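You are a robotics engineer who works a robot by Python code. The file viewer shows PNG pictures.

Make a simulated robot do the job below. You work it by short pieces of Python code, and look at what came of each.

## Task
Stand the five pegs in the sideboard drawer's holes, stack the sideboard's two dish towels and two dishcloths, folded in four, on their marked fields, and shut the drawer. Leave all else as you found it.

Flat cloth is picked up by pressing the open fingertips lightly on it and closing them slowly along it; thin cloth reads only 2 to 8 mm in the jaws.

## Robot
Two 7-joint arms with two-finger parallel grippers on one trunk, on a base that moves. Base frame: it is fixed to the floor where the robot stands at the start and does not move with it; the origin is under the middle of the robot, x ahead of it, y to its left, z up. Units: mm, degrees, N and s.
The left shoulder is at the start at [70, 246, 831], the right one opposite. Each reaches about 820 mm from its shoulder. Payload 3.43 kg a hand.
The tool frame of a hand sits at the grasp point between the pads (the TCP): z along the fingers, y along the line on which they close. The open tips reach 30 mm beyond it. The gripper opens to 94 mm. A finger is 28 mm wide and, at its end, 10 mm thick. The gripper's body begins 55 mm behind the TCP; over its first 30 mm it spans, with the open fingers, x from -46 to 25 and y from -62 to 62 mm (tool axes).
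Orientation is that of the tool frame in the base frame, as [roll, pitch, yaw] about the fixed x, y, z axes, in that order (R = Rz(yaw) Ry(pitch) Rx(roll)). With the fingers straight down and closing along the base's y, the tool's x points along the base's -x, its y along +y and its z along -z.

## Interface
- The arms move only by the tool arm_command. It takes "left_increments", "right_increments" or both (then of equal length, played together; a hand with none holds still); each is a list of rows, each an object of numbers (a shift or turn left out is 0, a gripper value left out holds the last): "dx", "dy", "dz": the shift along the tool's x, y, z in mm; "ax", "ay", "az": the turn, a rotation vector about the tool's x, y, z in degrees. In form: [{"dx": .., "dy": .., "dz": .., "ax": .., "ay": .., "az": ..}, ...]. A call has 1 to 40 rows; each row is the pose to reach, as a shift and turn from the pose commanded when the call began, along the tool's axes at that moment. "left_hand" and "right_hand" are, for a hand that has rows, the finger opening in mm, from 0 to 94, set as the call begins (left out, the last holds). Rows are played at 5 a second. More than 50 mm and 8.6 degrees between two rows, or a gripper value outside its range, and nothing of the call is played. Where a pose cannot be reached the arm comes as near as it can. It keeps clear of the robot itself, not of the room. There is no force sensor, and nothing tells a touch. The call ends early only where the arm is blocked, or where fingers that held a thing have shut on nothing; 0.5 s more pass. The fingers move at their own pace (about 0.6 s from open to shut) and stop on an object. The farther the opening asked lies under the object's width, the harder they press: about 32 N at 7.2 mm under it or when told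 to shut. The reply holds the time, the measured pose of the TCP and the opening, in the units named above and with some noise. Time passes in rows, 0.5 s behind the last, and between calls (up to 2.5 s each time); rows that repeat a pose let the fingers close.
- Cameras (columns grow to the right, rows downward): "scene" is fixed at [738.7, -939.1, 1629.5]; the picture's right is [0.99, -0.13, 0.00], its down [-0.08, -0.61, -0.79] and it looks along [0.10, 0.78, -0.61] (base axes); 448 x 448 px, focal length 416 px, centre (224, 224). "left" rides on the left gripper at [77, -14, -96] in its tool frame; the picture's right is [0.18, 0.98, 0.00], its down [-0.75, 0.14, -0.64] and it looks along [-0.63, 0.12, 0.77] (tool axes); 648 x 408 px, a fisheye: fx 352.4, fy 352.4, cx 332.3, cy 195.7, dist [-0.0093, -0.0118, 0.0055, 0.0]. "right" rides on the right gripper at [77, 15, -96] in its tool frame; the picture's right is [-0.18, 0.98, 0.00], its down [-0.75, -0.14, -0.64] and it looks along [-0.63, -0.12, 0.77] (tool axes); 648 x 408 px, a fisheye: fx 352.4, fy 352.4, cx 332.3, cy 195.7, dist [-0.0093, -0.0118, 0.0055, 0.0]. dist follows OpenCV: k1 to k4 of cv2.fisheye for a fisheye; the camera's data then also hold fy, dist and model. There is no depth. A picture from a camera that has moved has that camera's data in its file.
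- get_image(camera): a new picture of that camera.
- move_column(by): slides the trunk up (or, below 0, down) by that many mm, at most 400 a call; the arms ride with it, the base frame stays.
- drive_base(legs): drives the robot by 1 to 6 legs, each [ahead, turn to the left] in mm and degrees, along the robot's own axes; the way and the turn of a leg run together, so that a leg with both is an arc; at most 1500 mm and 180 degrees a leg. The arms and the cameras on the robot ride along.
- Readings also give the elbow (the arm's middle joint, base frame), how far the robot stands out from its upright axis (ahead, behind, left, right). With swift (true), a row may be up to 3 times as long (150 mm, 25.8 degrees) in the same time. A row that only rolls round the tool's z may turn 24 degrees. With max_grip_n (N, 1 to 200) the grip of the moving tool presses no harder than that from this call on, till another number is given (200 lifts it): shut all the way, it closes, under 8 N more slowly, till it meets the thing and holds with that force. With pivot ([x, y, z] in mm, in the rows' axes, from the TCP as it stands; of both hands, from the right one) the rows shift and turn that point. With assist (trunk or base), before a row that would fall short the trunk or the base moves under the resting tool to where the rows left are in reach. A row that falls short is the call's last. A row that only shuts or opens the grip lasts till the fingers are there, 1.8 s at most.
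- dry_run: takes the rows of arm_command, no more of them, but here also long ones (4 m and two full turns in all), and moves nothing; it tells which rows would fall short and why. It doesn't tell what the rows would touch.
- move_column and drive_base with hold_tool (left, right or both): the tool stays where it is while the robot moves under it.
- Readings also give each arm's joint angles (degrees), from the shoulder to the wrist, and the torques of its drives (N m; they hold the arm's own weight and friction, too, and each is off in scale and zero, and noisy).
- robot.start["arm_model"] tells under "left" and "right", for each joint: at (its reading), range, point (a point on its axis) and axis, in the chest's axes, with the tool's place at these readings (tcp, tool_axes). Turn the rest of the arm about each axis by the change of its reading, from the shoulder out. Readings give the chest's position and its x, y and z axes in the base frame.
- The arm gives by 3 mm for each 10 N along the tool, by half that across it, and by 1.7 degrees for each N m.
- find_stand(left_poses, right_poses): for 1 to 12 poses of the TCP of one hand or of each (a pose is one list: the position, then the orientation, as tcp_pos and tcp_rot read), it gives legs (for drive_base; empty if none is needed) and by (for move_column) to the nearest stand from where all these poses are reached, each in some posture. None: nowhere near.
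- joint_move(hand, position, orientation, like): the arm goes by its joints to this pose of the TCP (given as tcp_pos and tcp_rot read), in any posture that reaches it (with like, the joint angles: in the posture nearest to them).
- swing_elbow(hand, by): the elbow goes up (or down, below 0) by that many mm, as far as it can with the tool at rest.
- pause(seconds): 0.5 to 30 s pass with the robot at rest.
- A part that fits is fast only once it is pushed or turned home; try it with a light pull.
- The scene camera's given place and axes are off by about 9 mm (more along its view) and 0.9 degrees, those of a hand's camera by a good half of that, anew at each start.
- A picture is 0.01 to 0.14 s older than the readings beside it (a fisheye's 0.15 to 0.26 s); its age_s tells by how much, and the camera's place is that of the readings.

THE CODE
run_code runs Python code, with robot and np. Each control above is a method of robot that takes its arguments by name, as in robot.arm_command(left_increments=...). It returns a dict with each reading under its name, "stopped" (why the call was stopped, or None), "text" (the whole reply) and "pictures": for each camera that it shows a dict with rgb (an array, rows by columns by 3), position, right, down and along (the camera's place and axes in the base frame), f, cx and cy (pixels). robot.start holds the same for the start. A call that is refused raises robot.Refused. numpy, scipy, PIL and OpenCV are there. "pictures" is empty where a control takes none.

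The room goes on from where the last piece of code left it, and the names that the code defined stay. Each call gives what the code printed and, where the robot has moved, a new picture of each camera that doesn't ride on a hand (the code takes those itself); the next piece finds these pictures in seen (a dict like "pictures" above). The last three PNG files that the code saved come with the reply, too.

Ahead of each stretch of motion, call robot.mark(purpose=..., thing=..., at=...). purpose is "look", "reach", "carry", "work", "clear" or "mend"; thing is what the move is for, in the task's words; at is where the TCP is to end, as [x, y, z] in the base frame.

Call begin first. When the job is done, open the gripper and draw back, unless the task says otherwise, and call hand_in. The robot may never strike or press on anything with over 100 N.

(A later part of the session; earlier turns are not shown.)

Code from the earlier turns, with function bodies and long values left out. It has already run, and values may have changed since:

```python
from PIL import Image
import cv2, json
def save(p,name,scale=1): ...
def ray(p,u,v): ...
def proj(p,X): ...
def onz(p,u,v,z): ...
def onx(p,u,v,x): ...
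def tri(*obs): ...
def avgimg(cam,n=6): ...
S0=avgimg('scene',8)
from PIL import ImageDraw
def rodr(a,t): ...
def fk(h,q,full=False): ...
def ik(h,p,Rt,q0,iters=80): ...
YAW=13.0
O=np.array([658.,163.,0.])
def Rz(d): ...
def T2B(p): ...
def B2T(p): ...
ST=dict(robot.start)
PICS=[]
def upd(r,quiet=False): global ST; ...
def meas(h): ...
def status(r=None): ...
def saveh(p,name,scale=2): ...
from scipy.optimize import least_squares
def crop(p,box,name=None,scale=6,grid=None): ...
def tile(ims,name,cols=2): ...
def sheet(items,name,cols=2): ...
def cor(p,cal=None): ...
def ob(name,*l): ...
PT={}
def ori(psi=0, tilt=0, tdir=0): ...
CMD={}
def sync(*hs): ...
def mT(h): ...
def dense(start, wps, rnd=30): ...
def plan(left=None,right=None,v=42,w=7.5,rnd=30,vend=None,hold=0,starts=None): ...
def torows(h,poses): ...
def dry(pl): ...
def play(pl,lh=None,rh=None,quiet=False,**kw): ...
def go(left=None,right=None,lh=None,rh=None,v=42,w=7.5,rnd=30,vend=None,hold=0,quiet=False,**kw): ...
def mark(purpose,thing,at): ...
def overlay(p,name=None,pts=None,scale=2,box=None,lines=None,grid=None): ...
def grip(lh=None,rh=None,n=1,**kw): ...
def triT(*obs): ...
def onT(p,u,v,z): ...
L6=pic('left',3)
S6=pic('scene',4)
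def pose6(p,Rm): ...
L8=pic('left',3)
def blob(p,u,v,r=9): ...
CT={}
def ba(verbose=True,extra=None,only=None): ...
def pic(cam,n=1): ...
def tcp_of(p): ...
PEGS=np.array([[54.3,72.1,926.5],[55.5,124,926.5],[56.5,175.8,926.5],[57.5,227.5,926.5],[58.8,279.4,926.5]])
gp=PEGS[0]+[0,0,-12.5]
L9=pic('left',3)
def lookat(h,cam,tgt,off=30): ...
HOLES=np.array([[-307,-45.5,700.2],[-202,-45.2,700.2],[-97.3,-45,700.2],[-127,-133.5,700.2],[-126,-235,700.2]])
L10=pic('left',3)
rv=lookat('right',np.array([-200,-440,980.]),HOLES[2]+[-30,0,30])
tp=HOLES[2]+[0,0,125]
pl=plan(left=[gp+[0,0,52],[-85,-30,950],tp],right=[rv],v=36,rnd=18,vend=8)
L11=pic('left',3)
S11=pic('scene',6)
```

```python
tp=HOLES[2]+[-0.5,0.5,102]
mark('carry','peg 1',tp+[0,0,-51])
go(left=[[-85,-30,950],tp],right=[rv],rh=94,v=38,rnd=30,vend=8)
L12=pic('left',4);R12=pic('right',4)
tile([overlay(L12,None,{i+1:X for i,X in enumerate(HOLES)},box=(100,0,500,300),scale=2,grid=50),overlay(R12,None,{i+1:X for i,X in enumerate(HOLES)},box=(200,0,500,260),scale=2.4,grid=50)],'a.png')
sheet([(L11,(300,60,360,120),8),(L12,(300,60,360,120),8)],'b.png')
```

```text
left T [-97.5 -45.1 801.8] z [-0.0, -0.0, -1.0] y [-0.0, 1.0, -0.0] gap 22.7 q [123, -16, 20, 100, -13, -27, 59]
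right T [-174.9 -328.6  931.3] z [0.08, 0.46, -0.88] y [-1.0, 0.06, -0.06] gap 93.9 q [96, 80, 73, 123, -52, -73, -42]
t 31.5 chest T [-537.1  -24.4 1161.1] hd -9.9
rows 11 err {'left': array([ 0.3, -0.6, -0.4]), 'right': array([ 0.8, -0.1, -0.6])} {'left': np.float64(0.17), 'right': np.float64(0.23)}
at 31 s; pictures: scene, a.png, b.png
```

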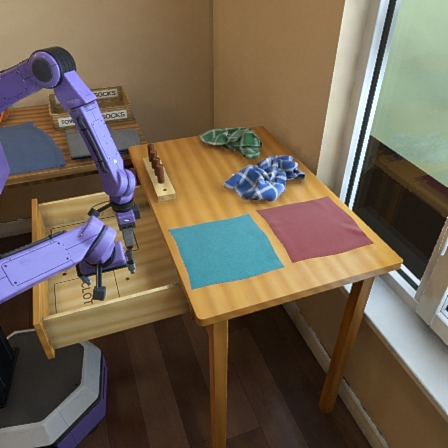

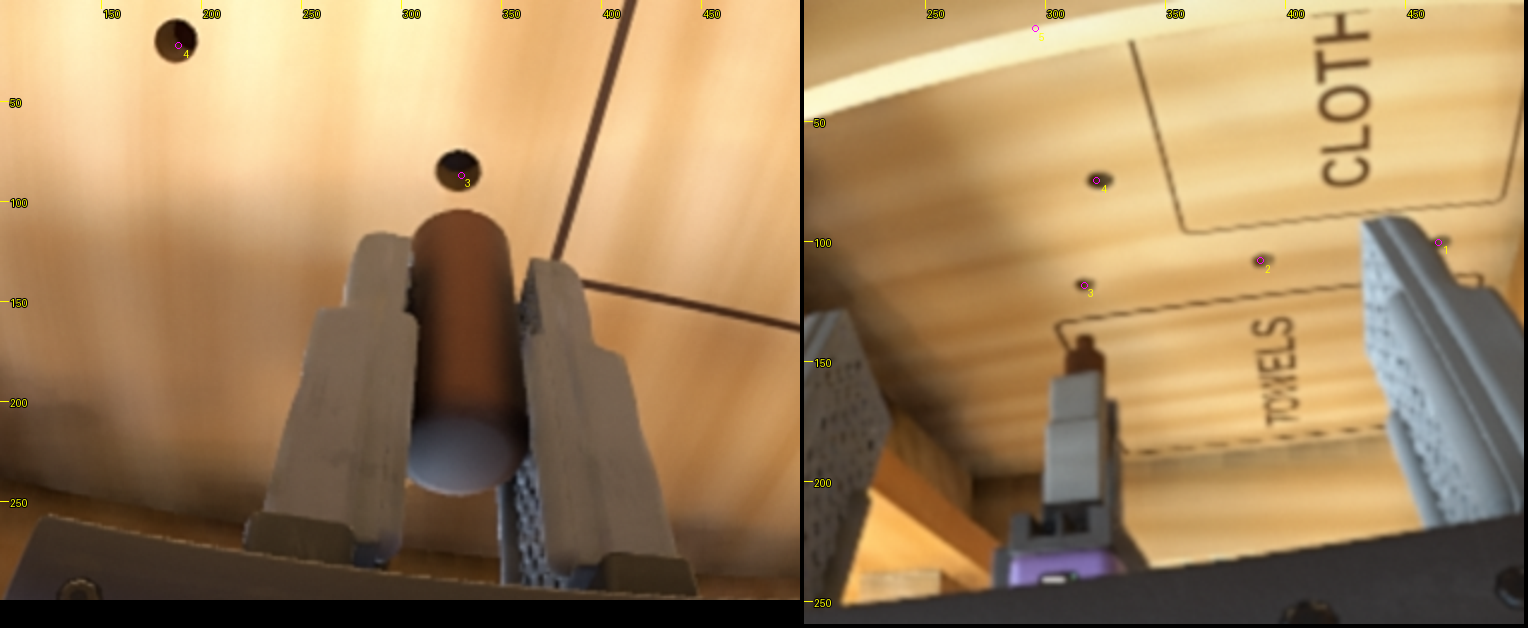

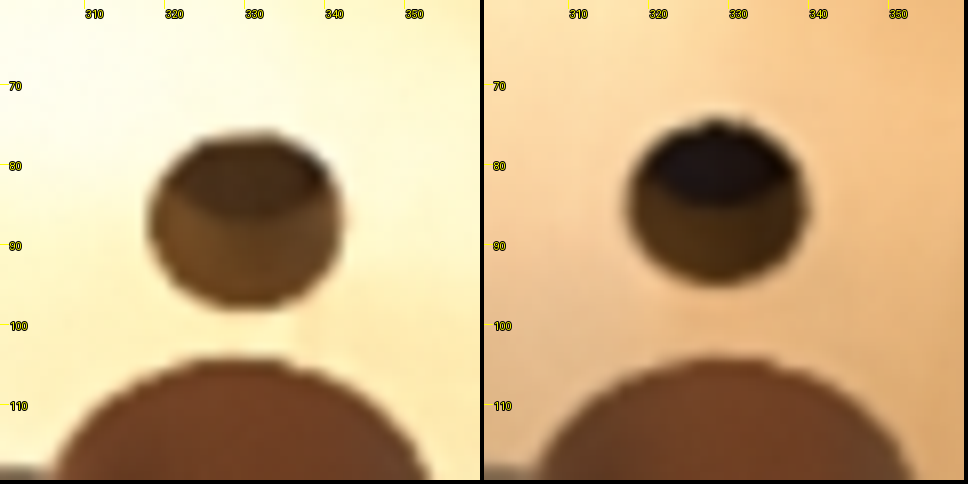

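```python
from scipy import ndimage as ni
def holefit(p,u,v,z,r=18):
    # sub-pixel rim of a dark hole, cast on the plane z; returns centre (table frame), diameter, pixel of centre
    g_=p['rgb'].astype(float).mean(2);q=cor(p);pts=[]
    for it in range(2):
        pts=[];pp=[]
        for a in np.linspace(0,2*np.pi,48,endpoint=False):
            rr=np.arange(0,r,.2);pr=ni.map_coordinates(g_,[v+rr*np.sin(a),u+rr*np.cos(a)],order=1,mode='nearest')
            gr=np.gradient(ni.gaussian_filter1d(pr,3));k=gr.argmax()
            lo,hi=max(k-8,0),min(k+9,len(rr));wg=np.clip(gr[lo:hi],0,None)**2;rk=(rr[lo:hi]*wg).sum()/wg.sum()
            pp.append((u+rk*np.cos(a),v+rk*np.sin(a)))
        u,v=np.mean(pp,0)
    pts=np.array([B2T(onz(q,a,b,z))[:2] for a,b in pp])
    s=least_squares(lambda x:np.linalg.norm(pts-x[:2],axis=1)-x[2],np.r_[pts.mean(0),6],loss='soft_l1',f_scale=.2)
    c=np.r_[s.x[:2],z];return c,2*s.x[2],proj(q,T2B(c))
c0,d0,px0=holefit(L11,330,87,862);print(c0,d0,px0)
c3,d3,px3=holefit(L12,328.5,85,700.2);c4,d4,px4=holefit(L12,188,20,700.2);print(c3,d3,px3,c4,d4,px4)
ob('rackhole1',(L11,*px0),(S11,164.2,189.3))
ob('h3',(L12,*px3),(R12,*blob(R12,316,118,7)[:2]));ob('h4',(L12,*px4),(R12,*blob(R12,322,74.5,8)[:2]));ob('h2',(S6,98.54,265.56),(R12,*blob(R12,390,108,7)[:2]))
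ob('rackNR',(L11,286.5,29),(L9,274,55));ob('tealNL',(L9,34.5,22.5))
ba(only=('h','rack'))
def pegfit(p):
    # edge points of the held peg's lower end and flanks, fitted by a cylinder along the tool's z
    q=cor(CT['left']);g_=p['rgb'].astype(float).mean(2);pp=[]
    for a in np.radians(np.linspace(-170,-10,25)):
        rr=np.arange(12,32,.2);u,v=330+rr*np.cos(a),126+rr*np.sin(a);pr=ni.map_coordinates(g_,[v,u],order=1)
        gr=np.gradient(ni.gaussian_filter1d(pr,3));k=gr.argmax();pp.append((u[k],v[k]))
    return np.array(pp)
for p in (L9,L10,L11,L12):
    pp=pegfit(p)[3:-3];q=cor(CT['left']);pts=np.array([onz(q,a,b,51.2)[:2] for a,b in pp])
    s=least_squares(lambda x:np.linalg.norm(pts-x[:2],axis=1)-x[2],[0,0,12],loss='soft_l1',f_scale=.2);print(np.round(s.x,2).tolist())
for p,px,z in((L11,px0,B2T(PT['rackNR'])[2]),(L12,px3,PT['h3'][2])):
    t,Rm=tcp_of(p);c=onT(p,*px,z);print(np.round(t,2).tolist(),np.round(c,2).tolist(),np.round(Rm.T@(c-t),2).tolist())
crop(R12,(290,100,345,170),'b.png',10,10)
```

```text
[ 55.8  71.6 862. ] 14.575509464338088 [330.3  87.5]
[-98.3 -46.1 700.2] 13.39358093787633 [328.6  85.2] [-128.4 -134.5  700.2] 13.458874288046307 [187.4  20.1]
hbL [ -1.1  35.9 740.2] sd [0.8 0.6 1.1] res [0.2, 0.4, 1.7, 0.2, 1.5, 0.9]
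hbR [  -1.6 -105.8  739.4] sd [1.1 1.1 1.8] res [0.3, 0.8, 0.5, 1.2]
rackNL [ 28.9 311.  862.1] sd [0.7 0.7 1.4] res [0.4, 0.1, 0.5, 0.4, 0.5]
rackNR [ 24.   40.8 860.8] sd [0.7 0.4 1.3] res [0.1, 0.5, 0.4, 1.3, 0.2, 0.9, 1.6]
rackFL [ 88.3 309.8 863.4] sd [1.3 0.8 1.9] res [0.3, 0.3, 0.2]
hcL [-36.2  32.2 740.8] sd [0.9 0.8 1.2] res [1.2, 1.1, 0.4, 1.7]
hcR [ -36.  -101.8  742.2] sd [1.2 1.1 2. ] res [0.1, 0.4, 0.4]
h1 [-307.3  -45.7  700. ] sd [1.3 1.7 1.8] res [0.3, 0.4]
h3 [-97.7 -45.8 700.1] sd [0.7 0.7 1.2] res [0.5, 0.3, 1.0, 0.4]
h4 [-128.3 -134.2  700.7] sd [0.6 0.7 1.1] res [0.6, 0.1, 0.6, 0.3]
rackhole1 [ 55.6  71.5 861.9] sd [1.2 0.9 2.6] res [0.4, 0.4]
h2 [-202.8  -49.9  704. ] sd [ 4.3 17.5 13.6] res [0.3, 0.2]
scene [0.87, 4.24, 3.04, -0.02, 0.04, -0.23] [4.89, 4.56, 4.37, 0.19, 0.2, 0.16]
left [0.7, -2.74, -1.38, -0.26, 0.35, 0.06] [0.23, 0.6, 0.87, 0.06, 0.06, 0.08]
right [2.3, 6.73, -8.38, 0.19, 0.17, 0.06] [0.27, 0.66, 1.01, 0.09, 0.07, 0.1]
finger [13.8 29.6  2. ] [0.2, 0.4, 1.0, 0.6, 1.1, 0.5, 0.7, 0.6, 0.6, 0.2, 0.6, 0.9]
[0.07, 0.33, 11.9]
[-0.13, 0.22, 11.85]
[-0.17, 0.18, 11.83]
[-0.12, 0.2, 11.82]
[55.14, 70.85, 964.01] [56.36, 71.66, 860.79] [-1.46, 0.92, 103.21]
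[-97.53, -45.49, 801.78] [-98.25, -46.1, 700.06] [0.46, -0.45, 101.72]
at 31 s; pictures: b.png
```

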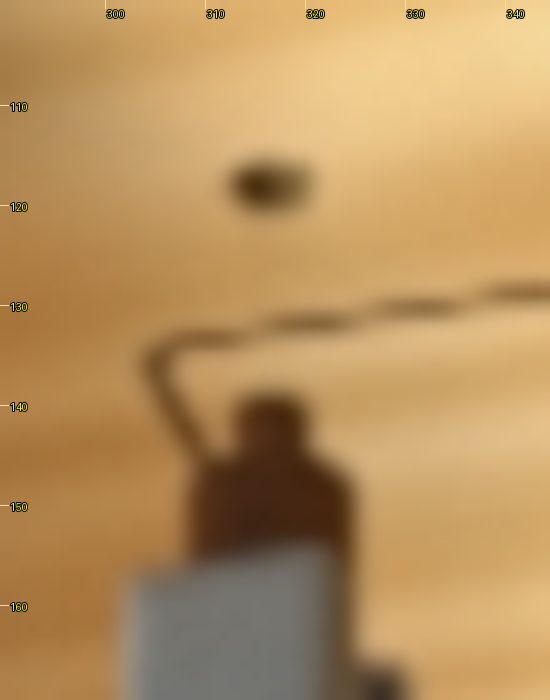

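```python
pc=CMD['left'][0]+[-0.6,-0.65,0]
print(ST['left_joint torques'])
def zt(p,z): return np.r_[p[:2],z]
R_=CMD['left'][1]
pl={'left':[(zt(pc,z),R_) for z in (790,776,768,763,758,754,750,747,745,745)]}
r=play(pl);print(ST['left_joint torques'])
L13=pic('left',3);R13=pic('right',4)
tile([overlay(L13,None,box=(250,50,420,280),scale=3,grid=50),crop(R13,(290,90,345,160),None,10,10)],'a.png')
```

```text
[13.89, 4.92, 1.44, -4.49, 0.01, 0.05, -0.03]
left T [-97.6 -46.2 752.2] z [0.0, -0.0, -1.0] y [-0.0, 1.0, -0.0] gap 22.7 q [113, -16, 18, 94, -23, -24, 66]
right T [-176.5 -328.5  931.6] z [0.09, 0.46, -0.88] y [-1.0, 0.06, -0.07] gap 93.9 q [95, 80, 73, 123, -52, -73, -42]
t 33.7 chest T [-538.9  -24.4 1161.3] hd -9.9
rows 10 err {'left': array([ 0.8, -1.1,  7.2])} {'left': np.float64(0.22)}
[7.12, 2.06, 0.64, -1.3, -0.15, 0.01, 0.03]
at 34 s; pictures: scene, a.png
```

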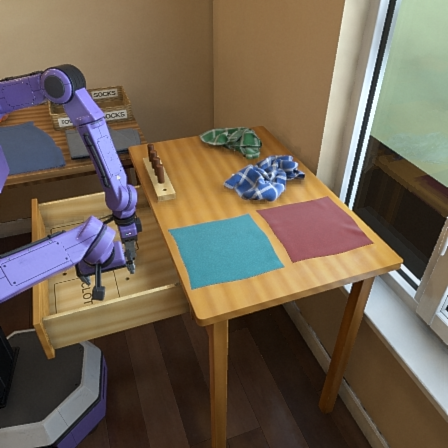

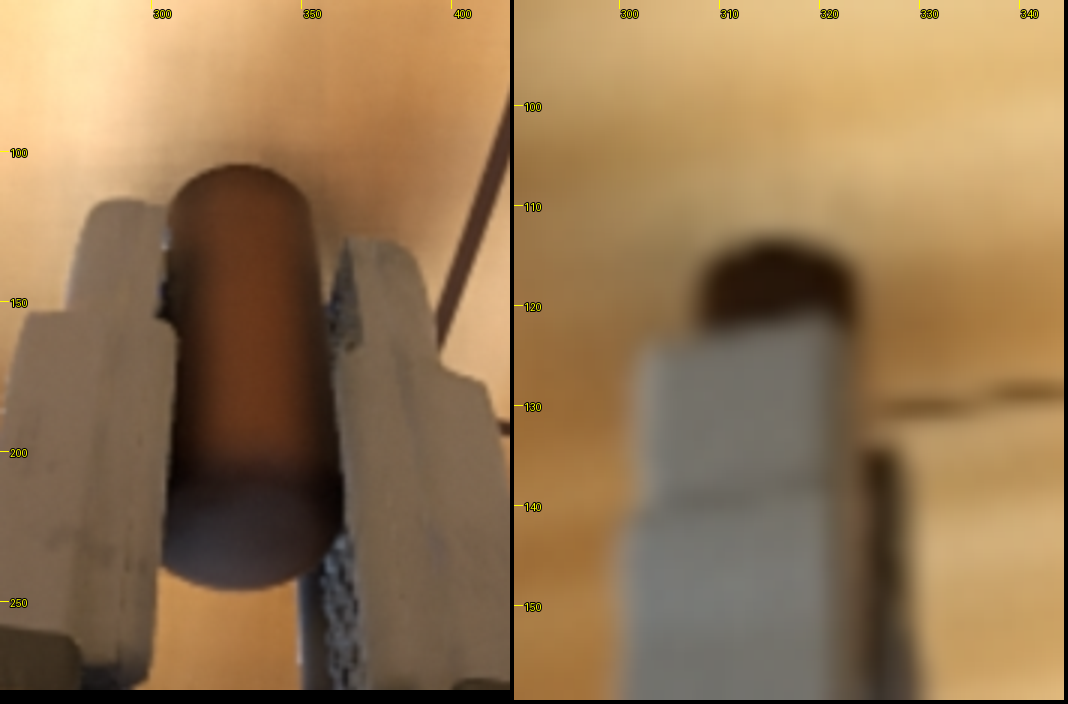

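```python
mark('work','peg 1',zt(pc,752))
r=play({'left':[(zt(pc,z),R_) for z in (751,754.5,754.5)]});print(ST['left_joint torques'])
L14=pic('left',3);R14=pic('right',4)
tile([overlay(L14,None,box=(250,50,420,280),scale=3,grid=50),crop(R14,(290,90,345,160),None,10,10)],'a.png')
```

```text
left T [-97.7 -45.4 754.5] z [-0.0, -0.0, -1.0] y [-0.0, 1.0, -0.0] gap 22.7 q [114, -16, 18, 95, -23, -24, 66]
right T [-175.2 -329.   931.8] z [0.08, 0.46, -0.88] y [-1.0, 0.06, -0.06] gap 93.9 q [96, 81, 73, 123, -52, -73, -42]
t 34.6 chest T [-537.1  -24.5 1161. ] hd -9.9
rows 3 err {'left': array([ 0.7, -0.2,  0. ])} {'left': np.float64(0.25)}
[13.48, 3.77, 2.21, -4.43, 0.09, -0.06, -0.01]
at 35 s; pictures: scene, a.png
```

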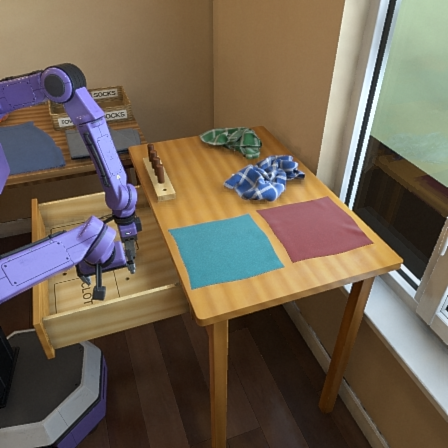

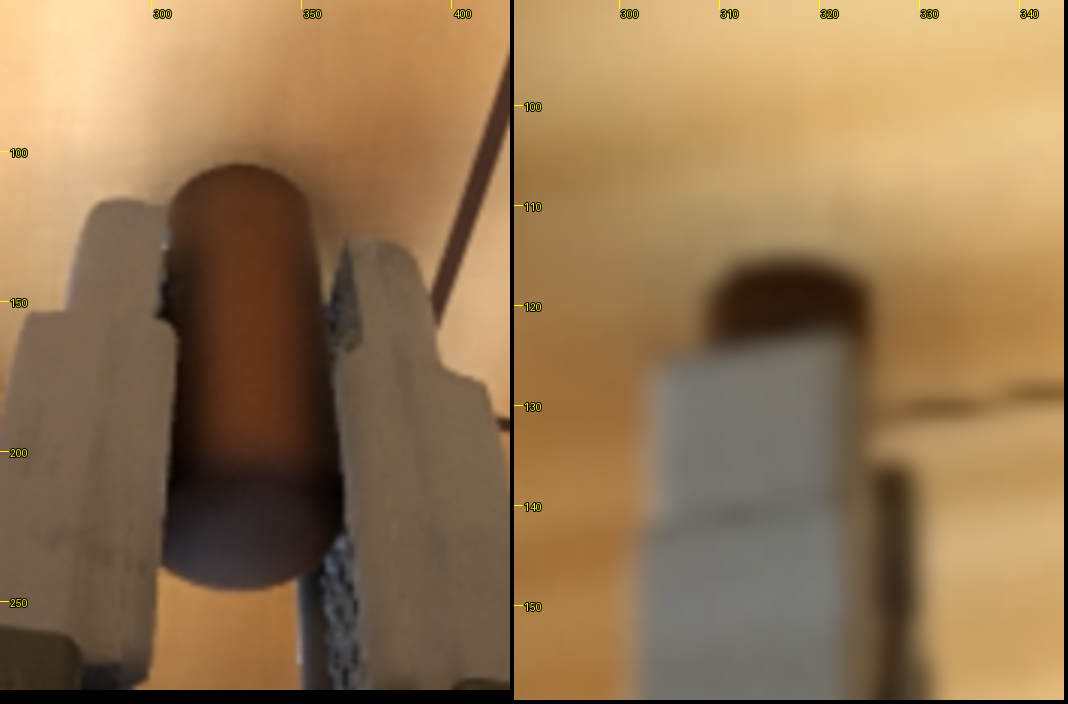

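```python
r=play({'left':[(zt(pc,z),R_) for z in (749,744,740,740)]});print(ST['left_joint torques'])
R15=pic('right',4);L15=pic('left',2)
r=play({'left':[(zt(pc,z),R_) for z in (749,754,754)]});print(ST['left_joint torques'])
R16=pic('right',4);L16=pic('left',2)
tile([crop(p,(295,100,340,140),None,8,10) for p in (R13,R15,R16)]+[overlay(p,None,box=(270,80,390,260),scale=3,grid=50) for p in (L13,L15,L16)],'a.png',3)
```

```text
left T [-97.5 -45.7 751.2] z [0.0, 0.0, -1.0] y [-0.0, 1.0, -0.0] gap 22.7 q [113, -17, 18, 94, -23, -24, 66]
right T [-177.7 -328.4  932.2] z [0.09, 0.46, -0.88] y [-1.0, 0.06, -0.07] gap 93.9 q [95, 81, 73, 123, -52, -73, -42]
t 35.5 chest T [-540.2  -23.9 1161.5] hd -9.89
rows 4 err {'left': array([ 0.9, -0.6, 11.2])} {'left': np.float64(0.28)}
[4.65, -0.12, 1.0, -0.69, -0.02, 0.56, 0.0]
left T [-97.7 -45.9 753.5] z [-0.0, -0.0, -1.0] y [-0.0, 1.0, -0.0] gap 22.7 q [114, -16, 18, 95, -23, -24, 66]
right T [-175.3 -329.   932. ] z [0.08, 0.46, -0.88] y [-1.0, 0.06, -0.06] gap 93.9 q [96, 81, 73, 123, -52, -73, -42]
t 36.5 chest T [-537.1  -24.4 1161. ] hd -9.92
rows 3 err {'left': array([ 0.7, -0.7, -0.5])} {'left': np.float64(0.25)}
[13.38, 3.67, 2.19, -4.5, 0.05, -0.03, 0.0]
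at 36 s; pictures: scene, a.png
```

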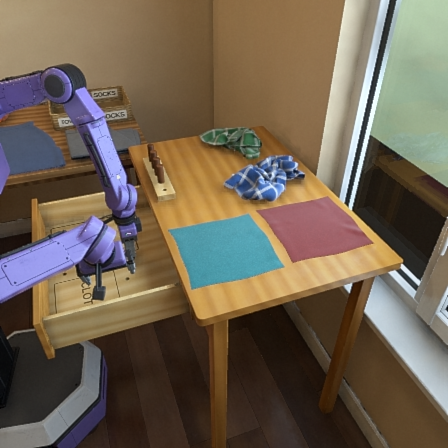

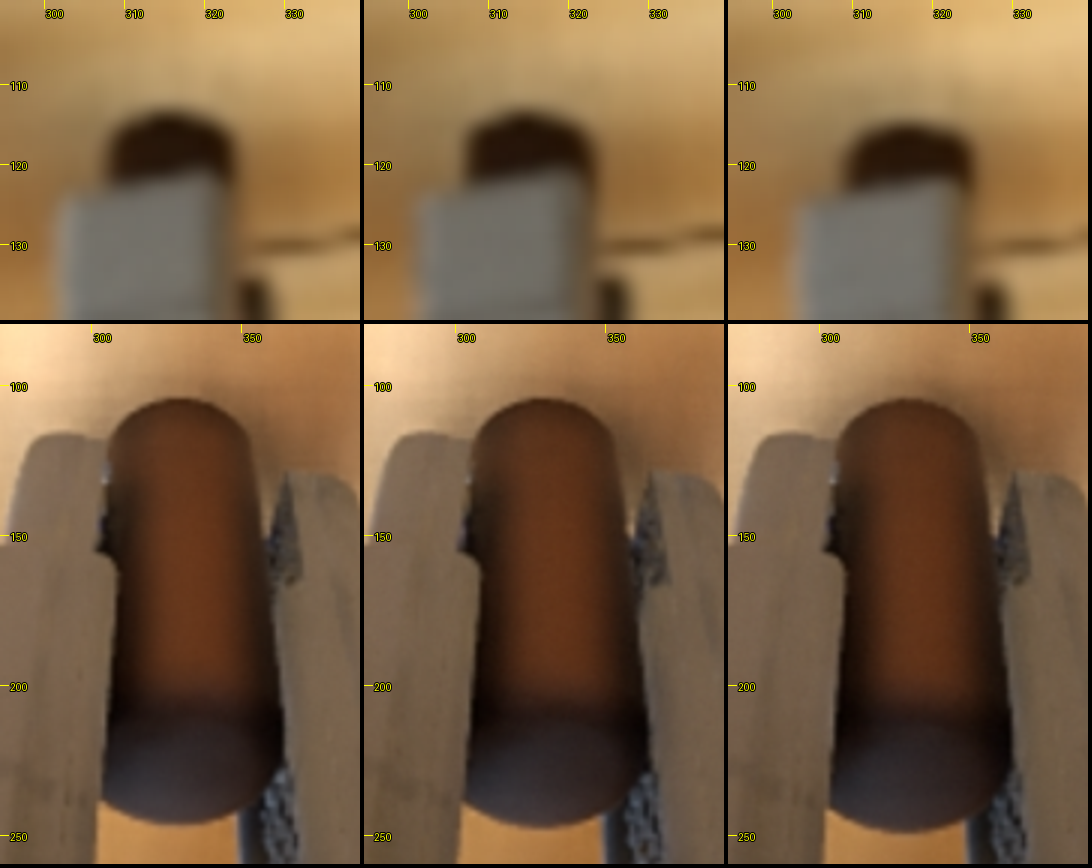

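```python
play({'left':[(zt(pc,749.5),R_)]},quiet=True)
def fetch_peg(i,hole,right=None,rh=None,psi=0):
    gp=PEGS[i]+[-0.7,0.6,-12.5];p0=CMD['left'][0]
    mark('reach','peg %d'%(i+1),gp)
    top=np.r_[min(-70,.5*(p0[0]-70)),.5*(p0[1]+gp[1]),955]
    pl=plan(left=[zt(p0,815),(top,ori(0)),gp+[0,0,60],gp],v=44,rnd=22,vend=6);pl['left']=[CMD['left']]+pl['left']
    r=play(pl,lh=36,quiet=True)
    if r['stopped']:return
    p=pic('left',2);globals()['Lpre']=p
    grip(lh=0,quiet=True);print('gap',ST['left_finger_gap'],mT('left')[0])
    tp=HOLES[hole]+[-0.6,0.4,102]
    mark('carry','peg %d'%(i+1),tp+[0,0,-51])
    top=np.r_[min(-75,.5*(tp[0]-30)),.5*(tp[1]+gp[1]),935]
    r=go(left=[gp+[0,0,50],[-25,gp[1]*.7+.3*tp[1],958],top,(tp+[0,0,45],ori(psi)),tp],right=right,rh=rh,v=42,rnd=18,vend=8)
    return sight(hole)
def sight(hole):
    p=pic('left',4);u,v=proj(cor(p),T2B(HOLES[hole]));c,d,px=holefit(p,u,v,HOLES[hole][2])
    pp=pegfit(p)[3:-3];q=cor(CT['left']);pts=np.array([onz(q,a,b,51.2)[:2] for a,b in pp])
    s=least_squares(lambda x:np.linalg.norm(pts-x[:2],axis=1)-x[2],[0,0,12],loss='soft_l1',f_scale=.2).x
    t,Rm=tcp_of(p);dl=(c-(t+Rm@np.r_[s[:2],51.2]))[:2]
    print('hole',c,round(d,2),'peg',np.round(s,2).tolist(),'shift',np.round(dl,2).tolist());globals()['Lsight']=p
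    return dl
HOLES[2,:2]=[-98.2,-46.1];HOLES[3,:2]=[-128.4,-134.5];HOLES[1,:2]=[-203,-46];HOLES[0,:2]=[-307.6,-46];HOLES[4,:2]=[-127.5,-236]
dl=fetch_peg(1,1)
tile([overlay(Lpre,None,box=(200,0,500,300),scale=2,grid=50),overlay(Lsight,None,{i+1:X for i,X in enumerate(HOLES)},box=(150,0,450,300),scale=2,grid=50)],'a.png')
```

```text
gap 22.7 [ 55.2 123.9 913.7]
left T [-203.3  -45.6  801.8] z [-0.0, -0.0, -1.0] y [-0.0, 1.0, 0.0] gap 22.7 q [120, -5, 35, 117, -69, -33, 118]
right T [-175.2 -329.   931.4] z [0.08, 0.46, -0.88] y [-1.0, 0.06, -0.06] gap 93.9 q [96, 81, 73, 123, -52, -73, -42]
t 44.6 chest T [-537.   -24.4 1161.4] hd -9.9
rows 13 err {'left': array([ 0.3, -0. , -0.4])} {'left': np.float64(0.22)}
hole [-203.1  -45.8  700.2] 13.34 peg [-1.0, 0.09, 11.64] shift [-0.68, 0.22]
at 45 s; pictures: scene, a.png
```

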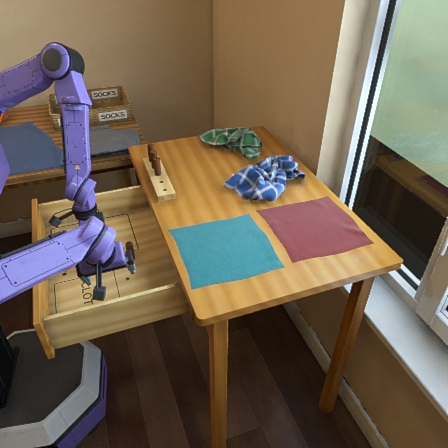

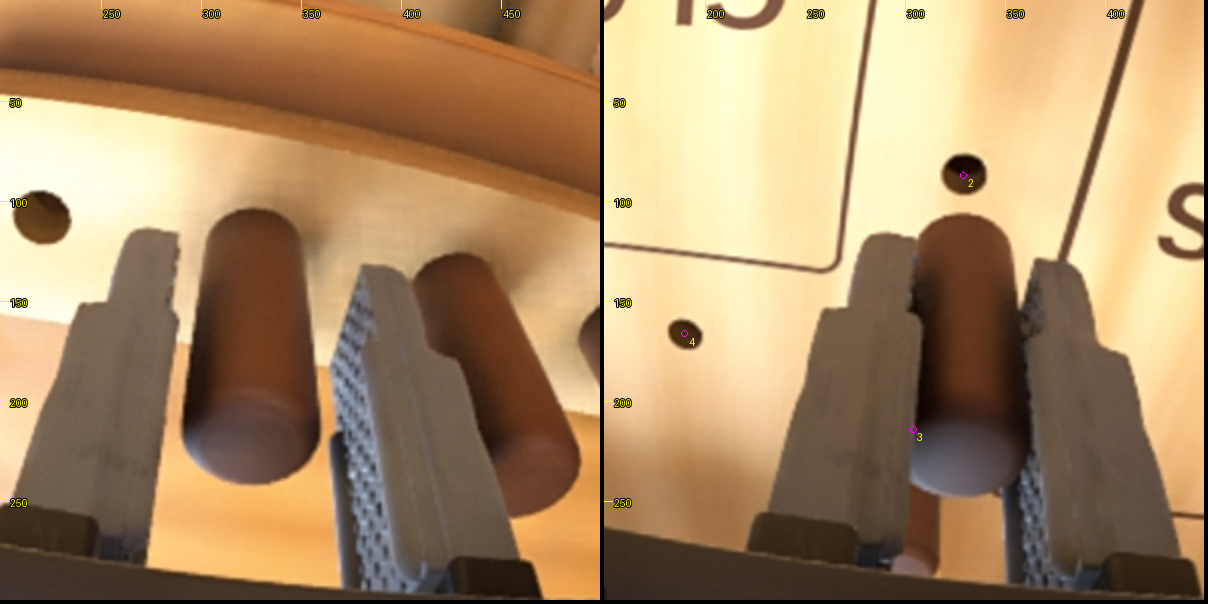

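```python
def seat(dl):
    pc=CMD['left'][0]+np.r_[dl,0];R_=CMD['left'][1]
    r=play({'left':[(zt(pc,z),R_) for z in (788,773,765,759,753,749,748)]},quiet=True)
    print('seat z',mT('left')[0],ST['left_joint torques']);return mT('left')[0][2]<754
ok=seat(dl)
p0=CMD['left'][0]
for hole,i in((0,2),(3,3),(4,4)):
    gp=PEGS[i]+[0,0,-12.5];tp=HOLES[hole]+[0,0,102];top=np.r_[min(-75,.5*(tp[0]-30)),.5*(tp[1]+gp[1]),935]
    pl=plan(left=[zt(p0,815),[-130,60,955],gp+[0,0,60],gp,gp+[0,0,50],[-25,gp[1]*.7+.3*tp[1],958],top,tp+[0,0,45],tp+[0,0,-55]],v=48)
    print(hole,robot.dry_run(left_increments=torows('left',pl['left'][-40:]))['text'])
```

```text
seat z [-203.9  -46.1  752.7] [7.77, 1.22, 3.02, -1.31, 0.03, 0.19, -0.03]
0 every row is in reach
3 every row is in reach
4 every row is in reach
at 46 s; pictures: scene
```

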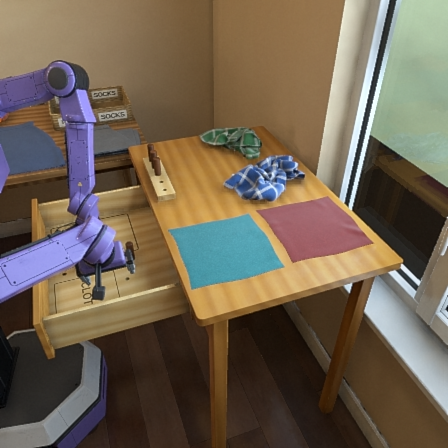

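```python
dl=fetch_peg(2,0)
tile([overlay(Lpre,None,box=(200,0,500,300),scale=2,grid=50),overlay(Lsight,None,{i+1:X for i,X in enumerate(HOLES)},box=(100,0,500,300),scale=2,grid=50)],'a.png')
```

```text
gap 22.7 [ 56.3 175.8 913.3]
left T [-307.6  -45.9  802.2] z [-0.0, -0.0, -1.0] y [-0.0, 1.0, 0.0] gap 22.7 q [120, -13, 43, 129, -88, -35, 152]
right T [-175.1 -328.9  931.5] z [0.08, 0.46, -0.88] y [-1.0, 0.06, -0.06] gap 93.9 q [96, 81, 73, 123, -52, -73, -42]
t 54.4 chest T [-536.8  -24.4 1161.5] hd -9.9
rows 16 err {'left': array([ 0.6, -0.3, -0. ])} {'left': np.float64(0.14)}
hole [-307.9  -45.9  700.2] 13.34 peg [-1.89, 0.23, 11.9] shift [-2.05, 0.12]
at 54 s; pictures: scene, a.png
```

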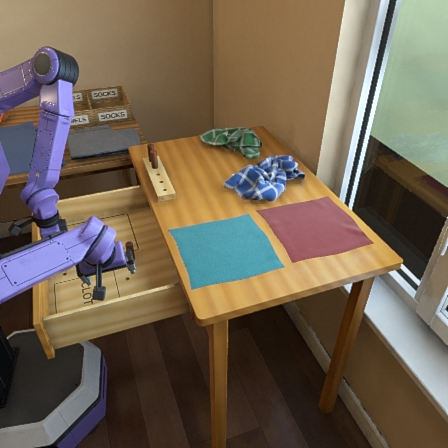

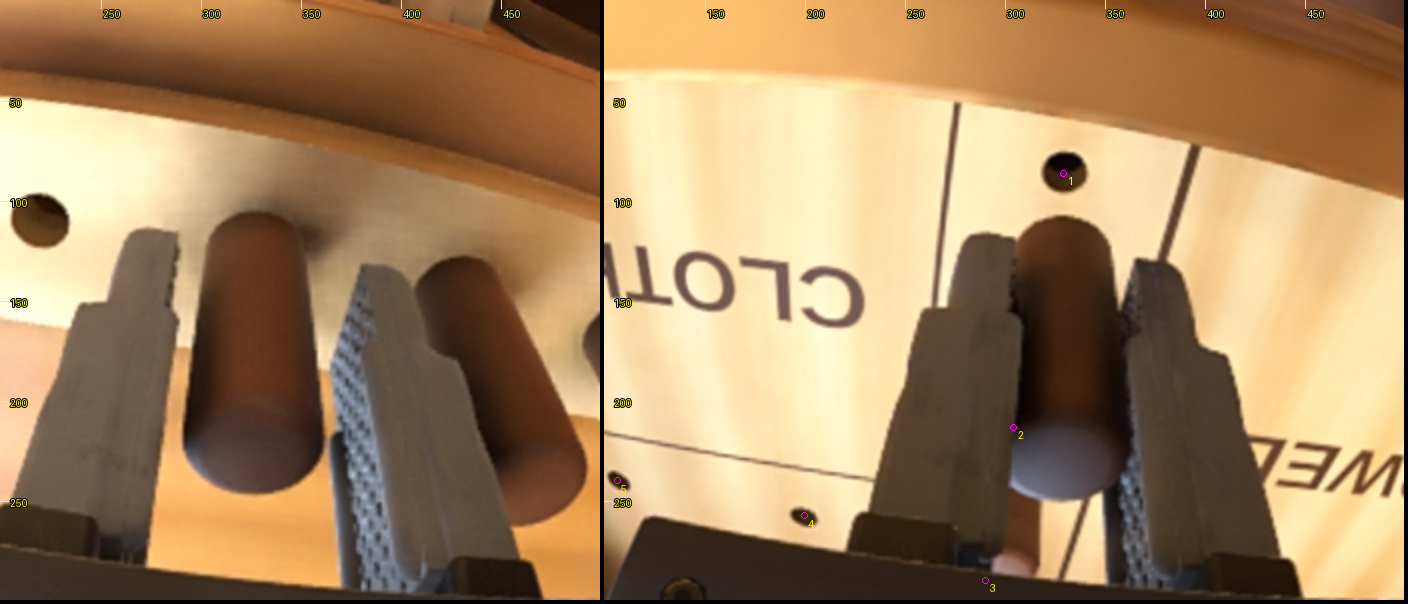

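```python
ok=seat(dl)
PEGS[3,0]=59.3;PEGS[4,0]=60.6
rv=[([-150,-390,990],ori(50,10,60)),([-40,-430,1060],ori(15,0,0))]
print(robot.dry_run(right_increments=torows('right',plan(right=rv)['right']))['text'])
```

```text
seat z [-309.7  -45.9  752.1] [7.26, 1.26, 3.54, 0.33, 0.02, 0.32, -0.03]
every row is in reach
at 56 s; pictures: scene
```

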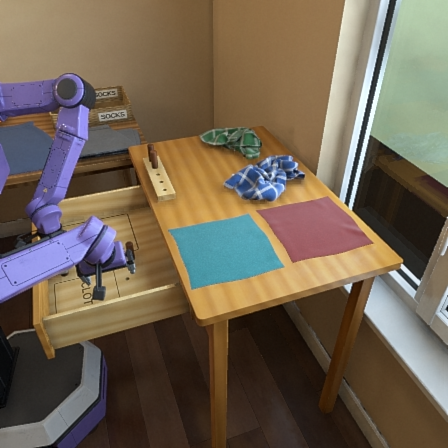

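```python
rv=[([-150,-400,990],ori(50,10,60)),([-40,-430,1030],ori(15,0,0))]
dl=fetch_peg(3,4,right=rv)
R17=pic('right',3)
tile([overlay(Lpre,None,box=(200,0,500,300),scale=2,grid=50),overlay(Lsight,None,{i+1:X for i,X in enumerate(HOLES)},box=(200,0,600,300),scale=2,grid=50)],'a.png')
```

```text
gap 22.7 [ 59.3 227.4 913.6]
left T [-127.3 -236.3  801.2] z [0.0, -0.0, -1.0] y [-0.0, 1.0, -0.0] gap 22.7 q [94, -18, 53, 65, -50, -68, 104]
right T [ -39.2 -430.8 1029.2] z [-0.0, 0.0, -1.0] y [-0.26, 0.97, 0.0] gap 93.9 q [112, 53, 69, 86, -43, -107, 40]
t 64.7 chest T [-536.8  -24.7 1160.9] hd -9.9
rows 17 err {'left': array([ 0.8, -0.7, -1. ]), 'right': array([ 0.8, -0.8, -0.8])} {'left': np.float64(0.1), 'right': np.float64(0.14)}
hole [-127.1 -234.5  700.2] 13.43 peg [0.31, 0.14, 11.82] shift [0.47, 2.09]
at 65 s; pictures: scene, a.png
```

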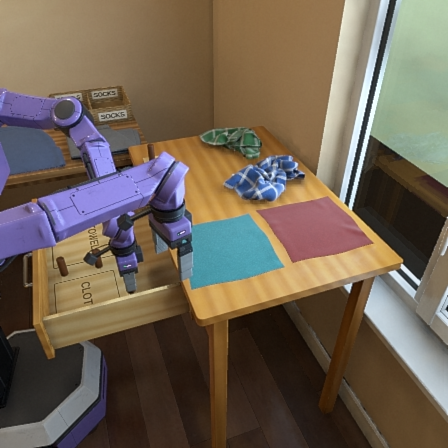

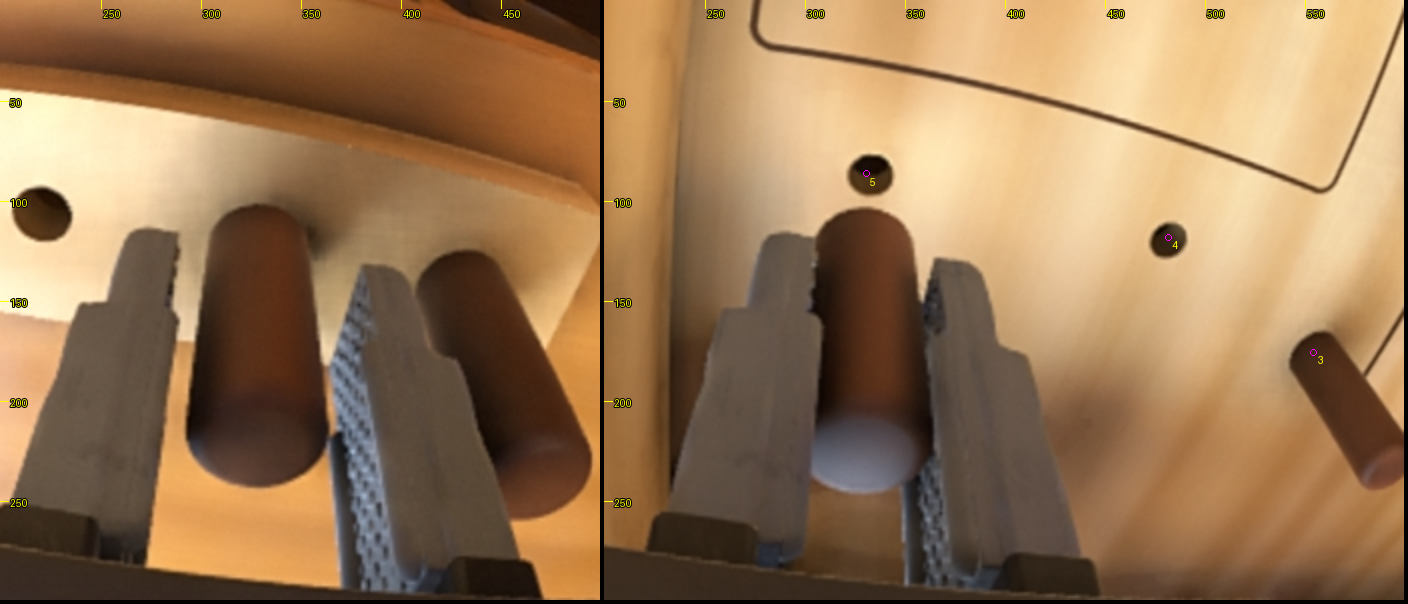

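```python
Lh5=Lsight
ok=seat(dl)
if ok:
    HOLES[3,:2]=[-128,-134.3]
    dl=fetch_peg(4,3)
    tile([overlay(Lpre,None,box=(200,0,500,300),scale=2,grid=50),overlay(Lsight,None,{i+1:X for i,X in enumerate(HOLES)},box=(130,0,530,300),scale=2,grid=50)],'a.png')
```

```text
seat z [-127.2 -234.2  752.5] [9.43, -0.36, 3.5, -2.34, -0.08, -0.03, -0.03]
gap 22.7 [ 60.7 279.9 913.6]
left T [-128.5 -134.7  801.7] z [-0.0, 0.0, -1.0] y [0.0, 1.0, 0.0] gap 22.7 q [98, 1, 53, 90, -63, -63, 110]
right T [ -39.3 -430.8 1029.3] z [-0.0, 0.0, -1.0] y [-0.26, 0.97, 0.0] gap 93.9 q [112, 53, 69, 86, -43, -107, 39]
t 75.2 chest T [-536.9  -24.7 1161.3] hd -9.9
rows 16 err {'left': array([ 0.1, -0.8, -0.5])} {'left': np.float64(0.14)}
hole [-128.1 -134.8  700.2] 13.38 peg [0.27, 0.05, 11.78] shift [0.65, 0.2]
at 75 s; pictures: scene, a.png
```

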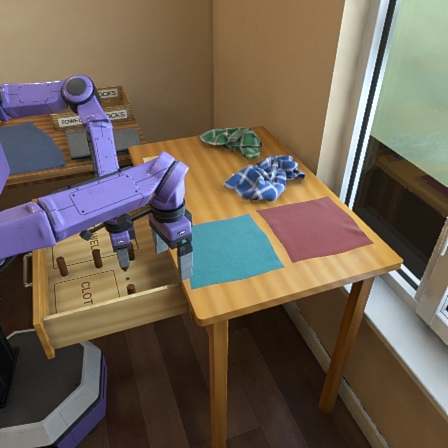

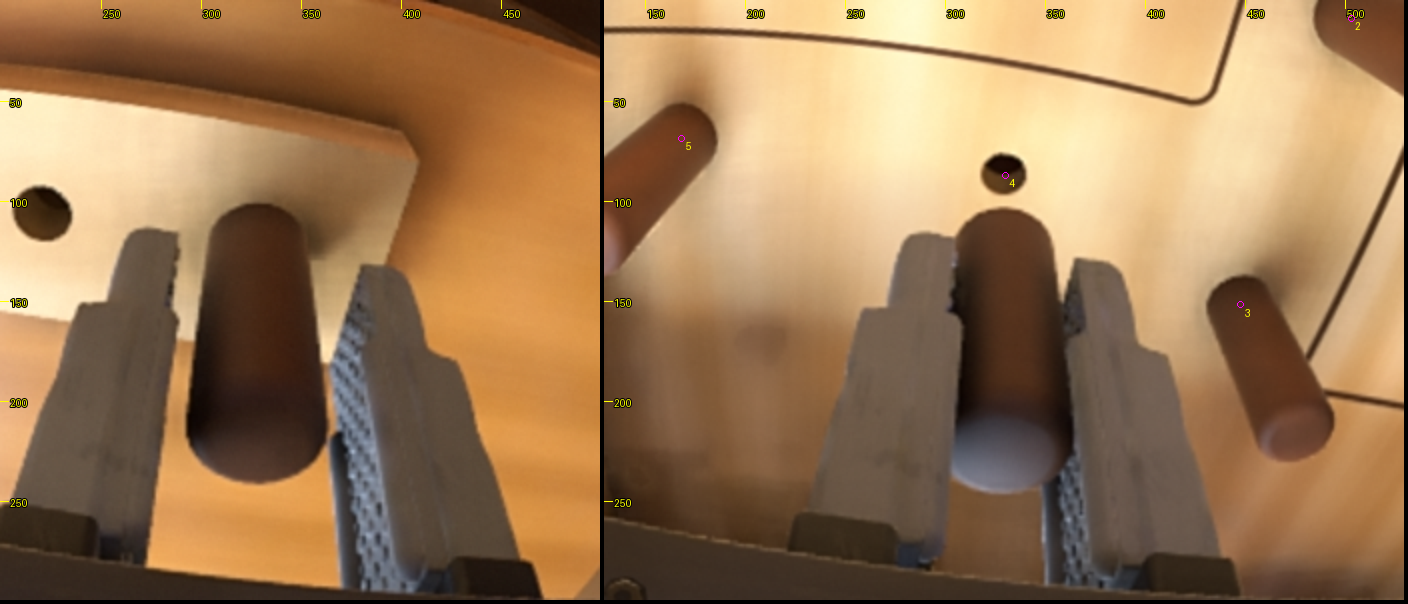

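```python
ok=seat(dl)
def ortho(p,ur,vr,z=841.5,s=2.0,grid=50,name=None,pts=None,lines=None,raw=False,gain=None):
    # plan view as the robot sees it: up = +u (away), left = +v
    us=np.arange(ur[1],ur[0],-1/s);vs=np.arange(vr[1],vr[0],-1/s);U,V=np.meshgrid(us,vs,indexing='ij')
    X=O+np.stack([U,V,np.full_like(U,z)],-1)@Rz(YAW).T;uv=proj(cor(p),X).astype(np.float32)
    a=cv2.remap(p['rgb'],uv[...,0],uv[...,1],cv2.INTER_CUBIC)
    if raw: return a,U,V
    if gain: a=np.clip(a*float(gain),0,255).astype(np.uint8)
    im=Image.fromarray(a);d=ImageDraw.Draw(im);xy=lambda q:((vr[1]-q[1])*s,(ur[1]-q[0])*s)
    if grid:
        gu=np.arange(np.ceil(ur[0]/grid)*grid,ur[1],grid);gv=np.arange(np.ceil(vr[0]/grid)*grid,vr[1],grid)
        for u in gu:
            d.text((2,xy((u,0))[1]-5),'%d'%u,fill=(255,255,0),stroke_width=1,stroke_fill=(0,0,0))
            for v in gv:
                x,y=xy((u,v));d.line([x-2,y,x+2,y],fill=(255,0,0));d.line([x,y-2,x,y+2],fill=(255,0,0))
        for v in gv: d.text((xy((0,v))[0]-10,2),'%d'%v,fill=(255,255,0),stroke_width=1,stroke_fill=(0,0,0))
    for n,q in(pts or{}).items():
        x,y=xy(q);d.ellipse([x-3,y-3,x+3,y+3],outline=(255,0,255));d.text((x+4,y+2),str(n),fill=(255,255,0),stroke_width=1,stroke_fill=(0,0,0))
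    for ln in lines or[]: d.line([xy(q) for q in ln],fill=(0,255,0))
    if name: im.save(name)
    return im
ortho(S0,(-20,620),(-500,480),s=1.4,name='a.png')
tile([ortho(R17,(-20,420),(-500,-60),s=1.6),ortho(L8,(-20,420),(-500,-60),s=1.6)],'b.png')
print('cloth field',onT(Lh5,275,20,700),onT(Lh5,562,96,700),onT(Lsight,433,52,700))
tile([ortho(S6,(-400,0),(-330,270),z=700,s=1.2),ortho(L6,(-400,0),(-330,270),z=700,s=1.2)],'c.png')
```

```text
seat z [-127.4 -134.2  752.4] [9.83, -0.85, 4.77, -1.53, -0.04, 0.25, -0.02]
cloth field [-162.7 -273.9  700. ] [-162.4  -79.3  700. ] [-163.3  -79.8  700. ]
at 77 s; pictures: scene, a.png, b.png, c.png
```

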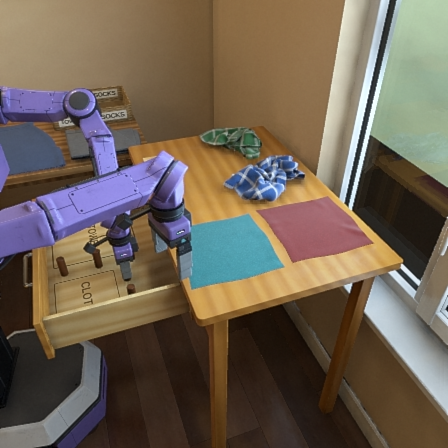

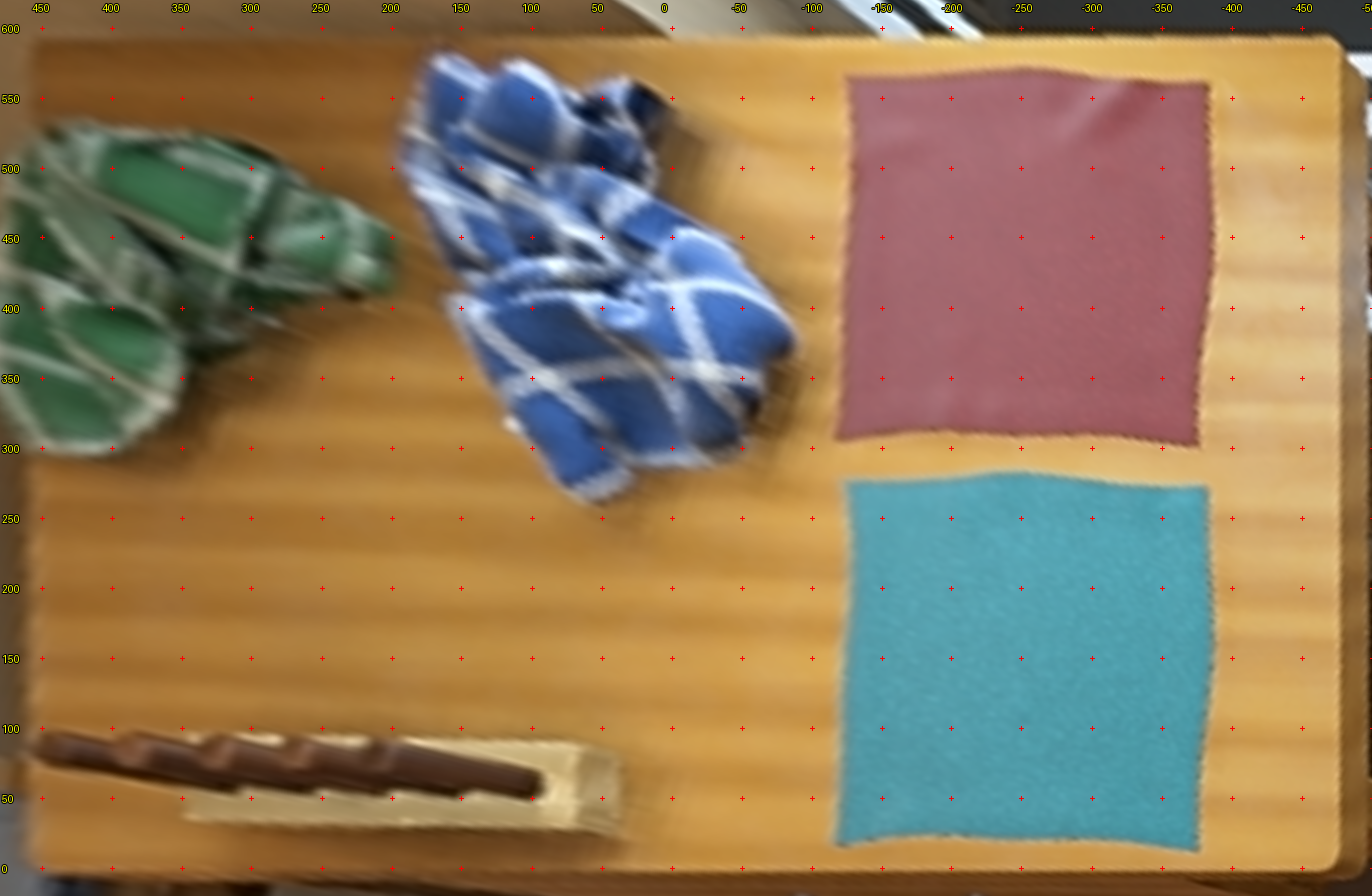

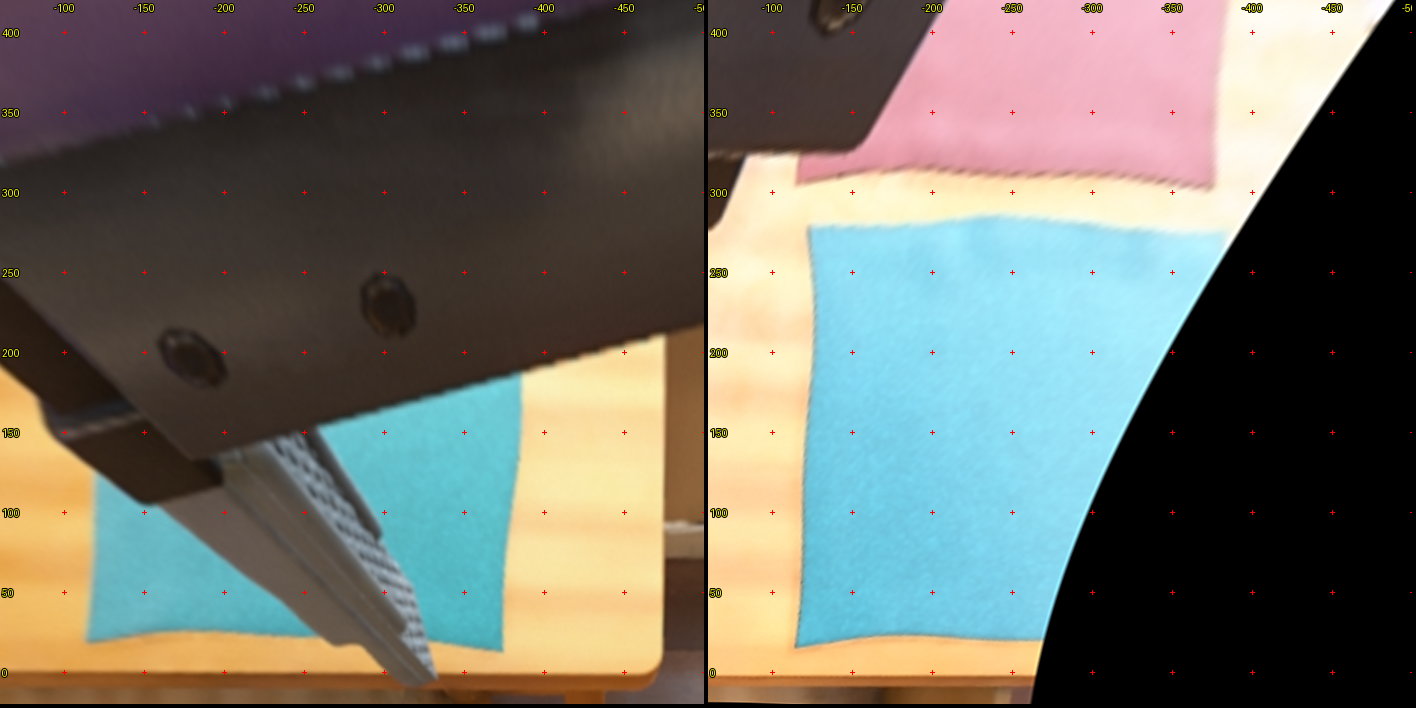

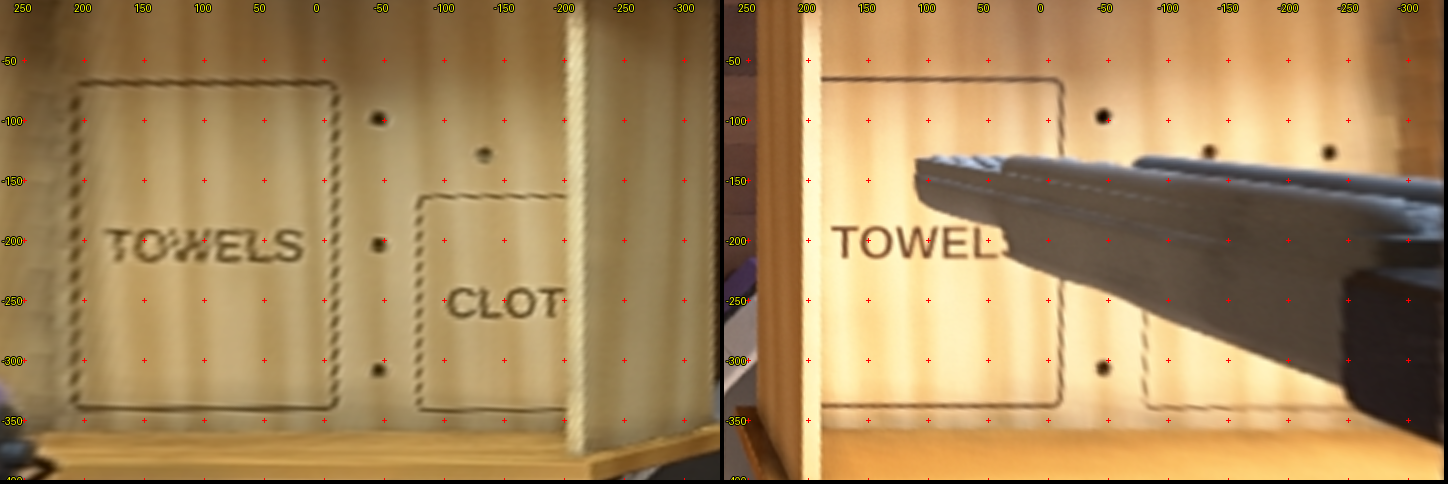

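```python
def chest():
    c=B2T(ST['chest position']);ax=np.array(ST['chest axes']);return c,np.degrees(np.arctan2(ax[0][1],ax[0][0]))-YAW
def pre_drive(pose,cnew,hnew):
    # the pose now which, riding with the base, becomes 'pose' at the new stand
    c,hd=chest();p,Rm=pose;Rr=Rz(hd-hnew);cn=np.r_[cnew[:2],c[2]]
    return (c+Rr@(np.array(p,float)-cn),Rr@Rm)
def stand_after(legs):
    c,hd=chest();c=c.copy()
    for a,t in legs:
        k=1 if abs(t)<1e-6 else np.sin(np.radians(t/2))/np.radians(t/2)
        c+=Rz(hd+t/2)@[a*k,0,0];hd+=t
    return c,hd
def reach(h,pose,c=None,hd=None):
    if c is None: c,hd=chest()
    p,Rm=pose;w=Rz(-hd)@(np.array(p,float)-190*Rm[:,2]-c);sh=np.array([70,246 if h=='left' else -246,0])
    return round(np.linalg.norm(w-sh)),np.round(w).tolist()
legs=[[150,-15]];cn,hn=stand_after(legs);print(cn,hn)
PL=([148,-143,871],ori(-90));PR=([145,-366,871],ori(90))
print(reach('left',PL,cn,hn),reach('right',PR,cn,hn))
a=pre_drive(([148,-143,950],ori(-90)),cn,hn);b=pre_drive(([145,-366,950],ori(90)),cn,hn)
p0=CMD['left'][0]
pl=plan(left=[zt(p0,815),([-90,-40,930],ori(-25)),a],right=[b])
pl={h:[CMD[h]]+x for h,x in pl.items()}
print(robot.dry_run(**{h+'_increments':torows(h,x) for h,x in pl.items()})['text'],len(pl['left']))
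```

```text
[-395.4  -68.6 1162.5] -24.898674180237734
(473, [524.0, 161.0, -102.0]) (591, [615.0, -42.0, -102.0])
every row is in reach 15
at 77 s; pictures: scene
```

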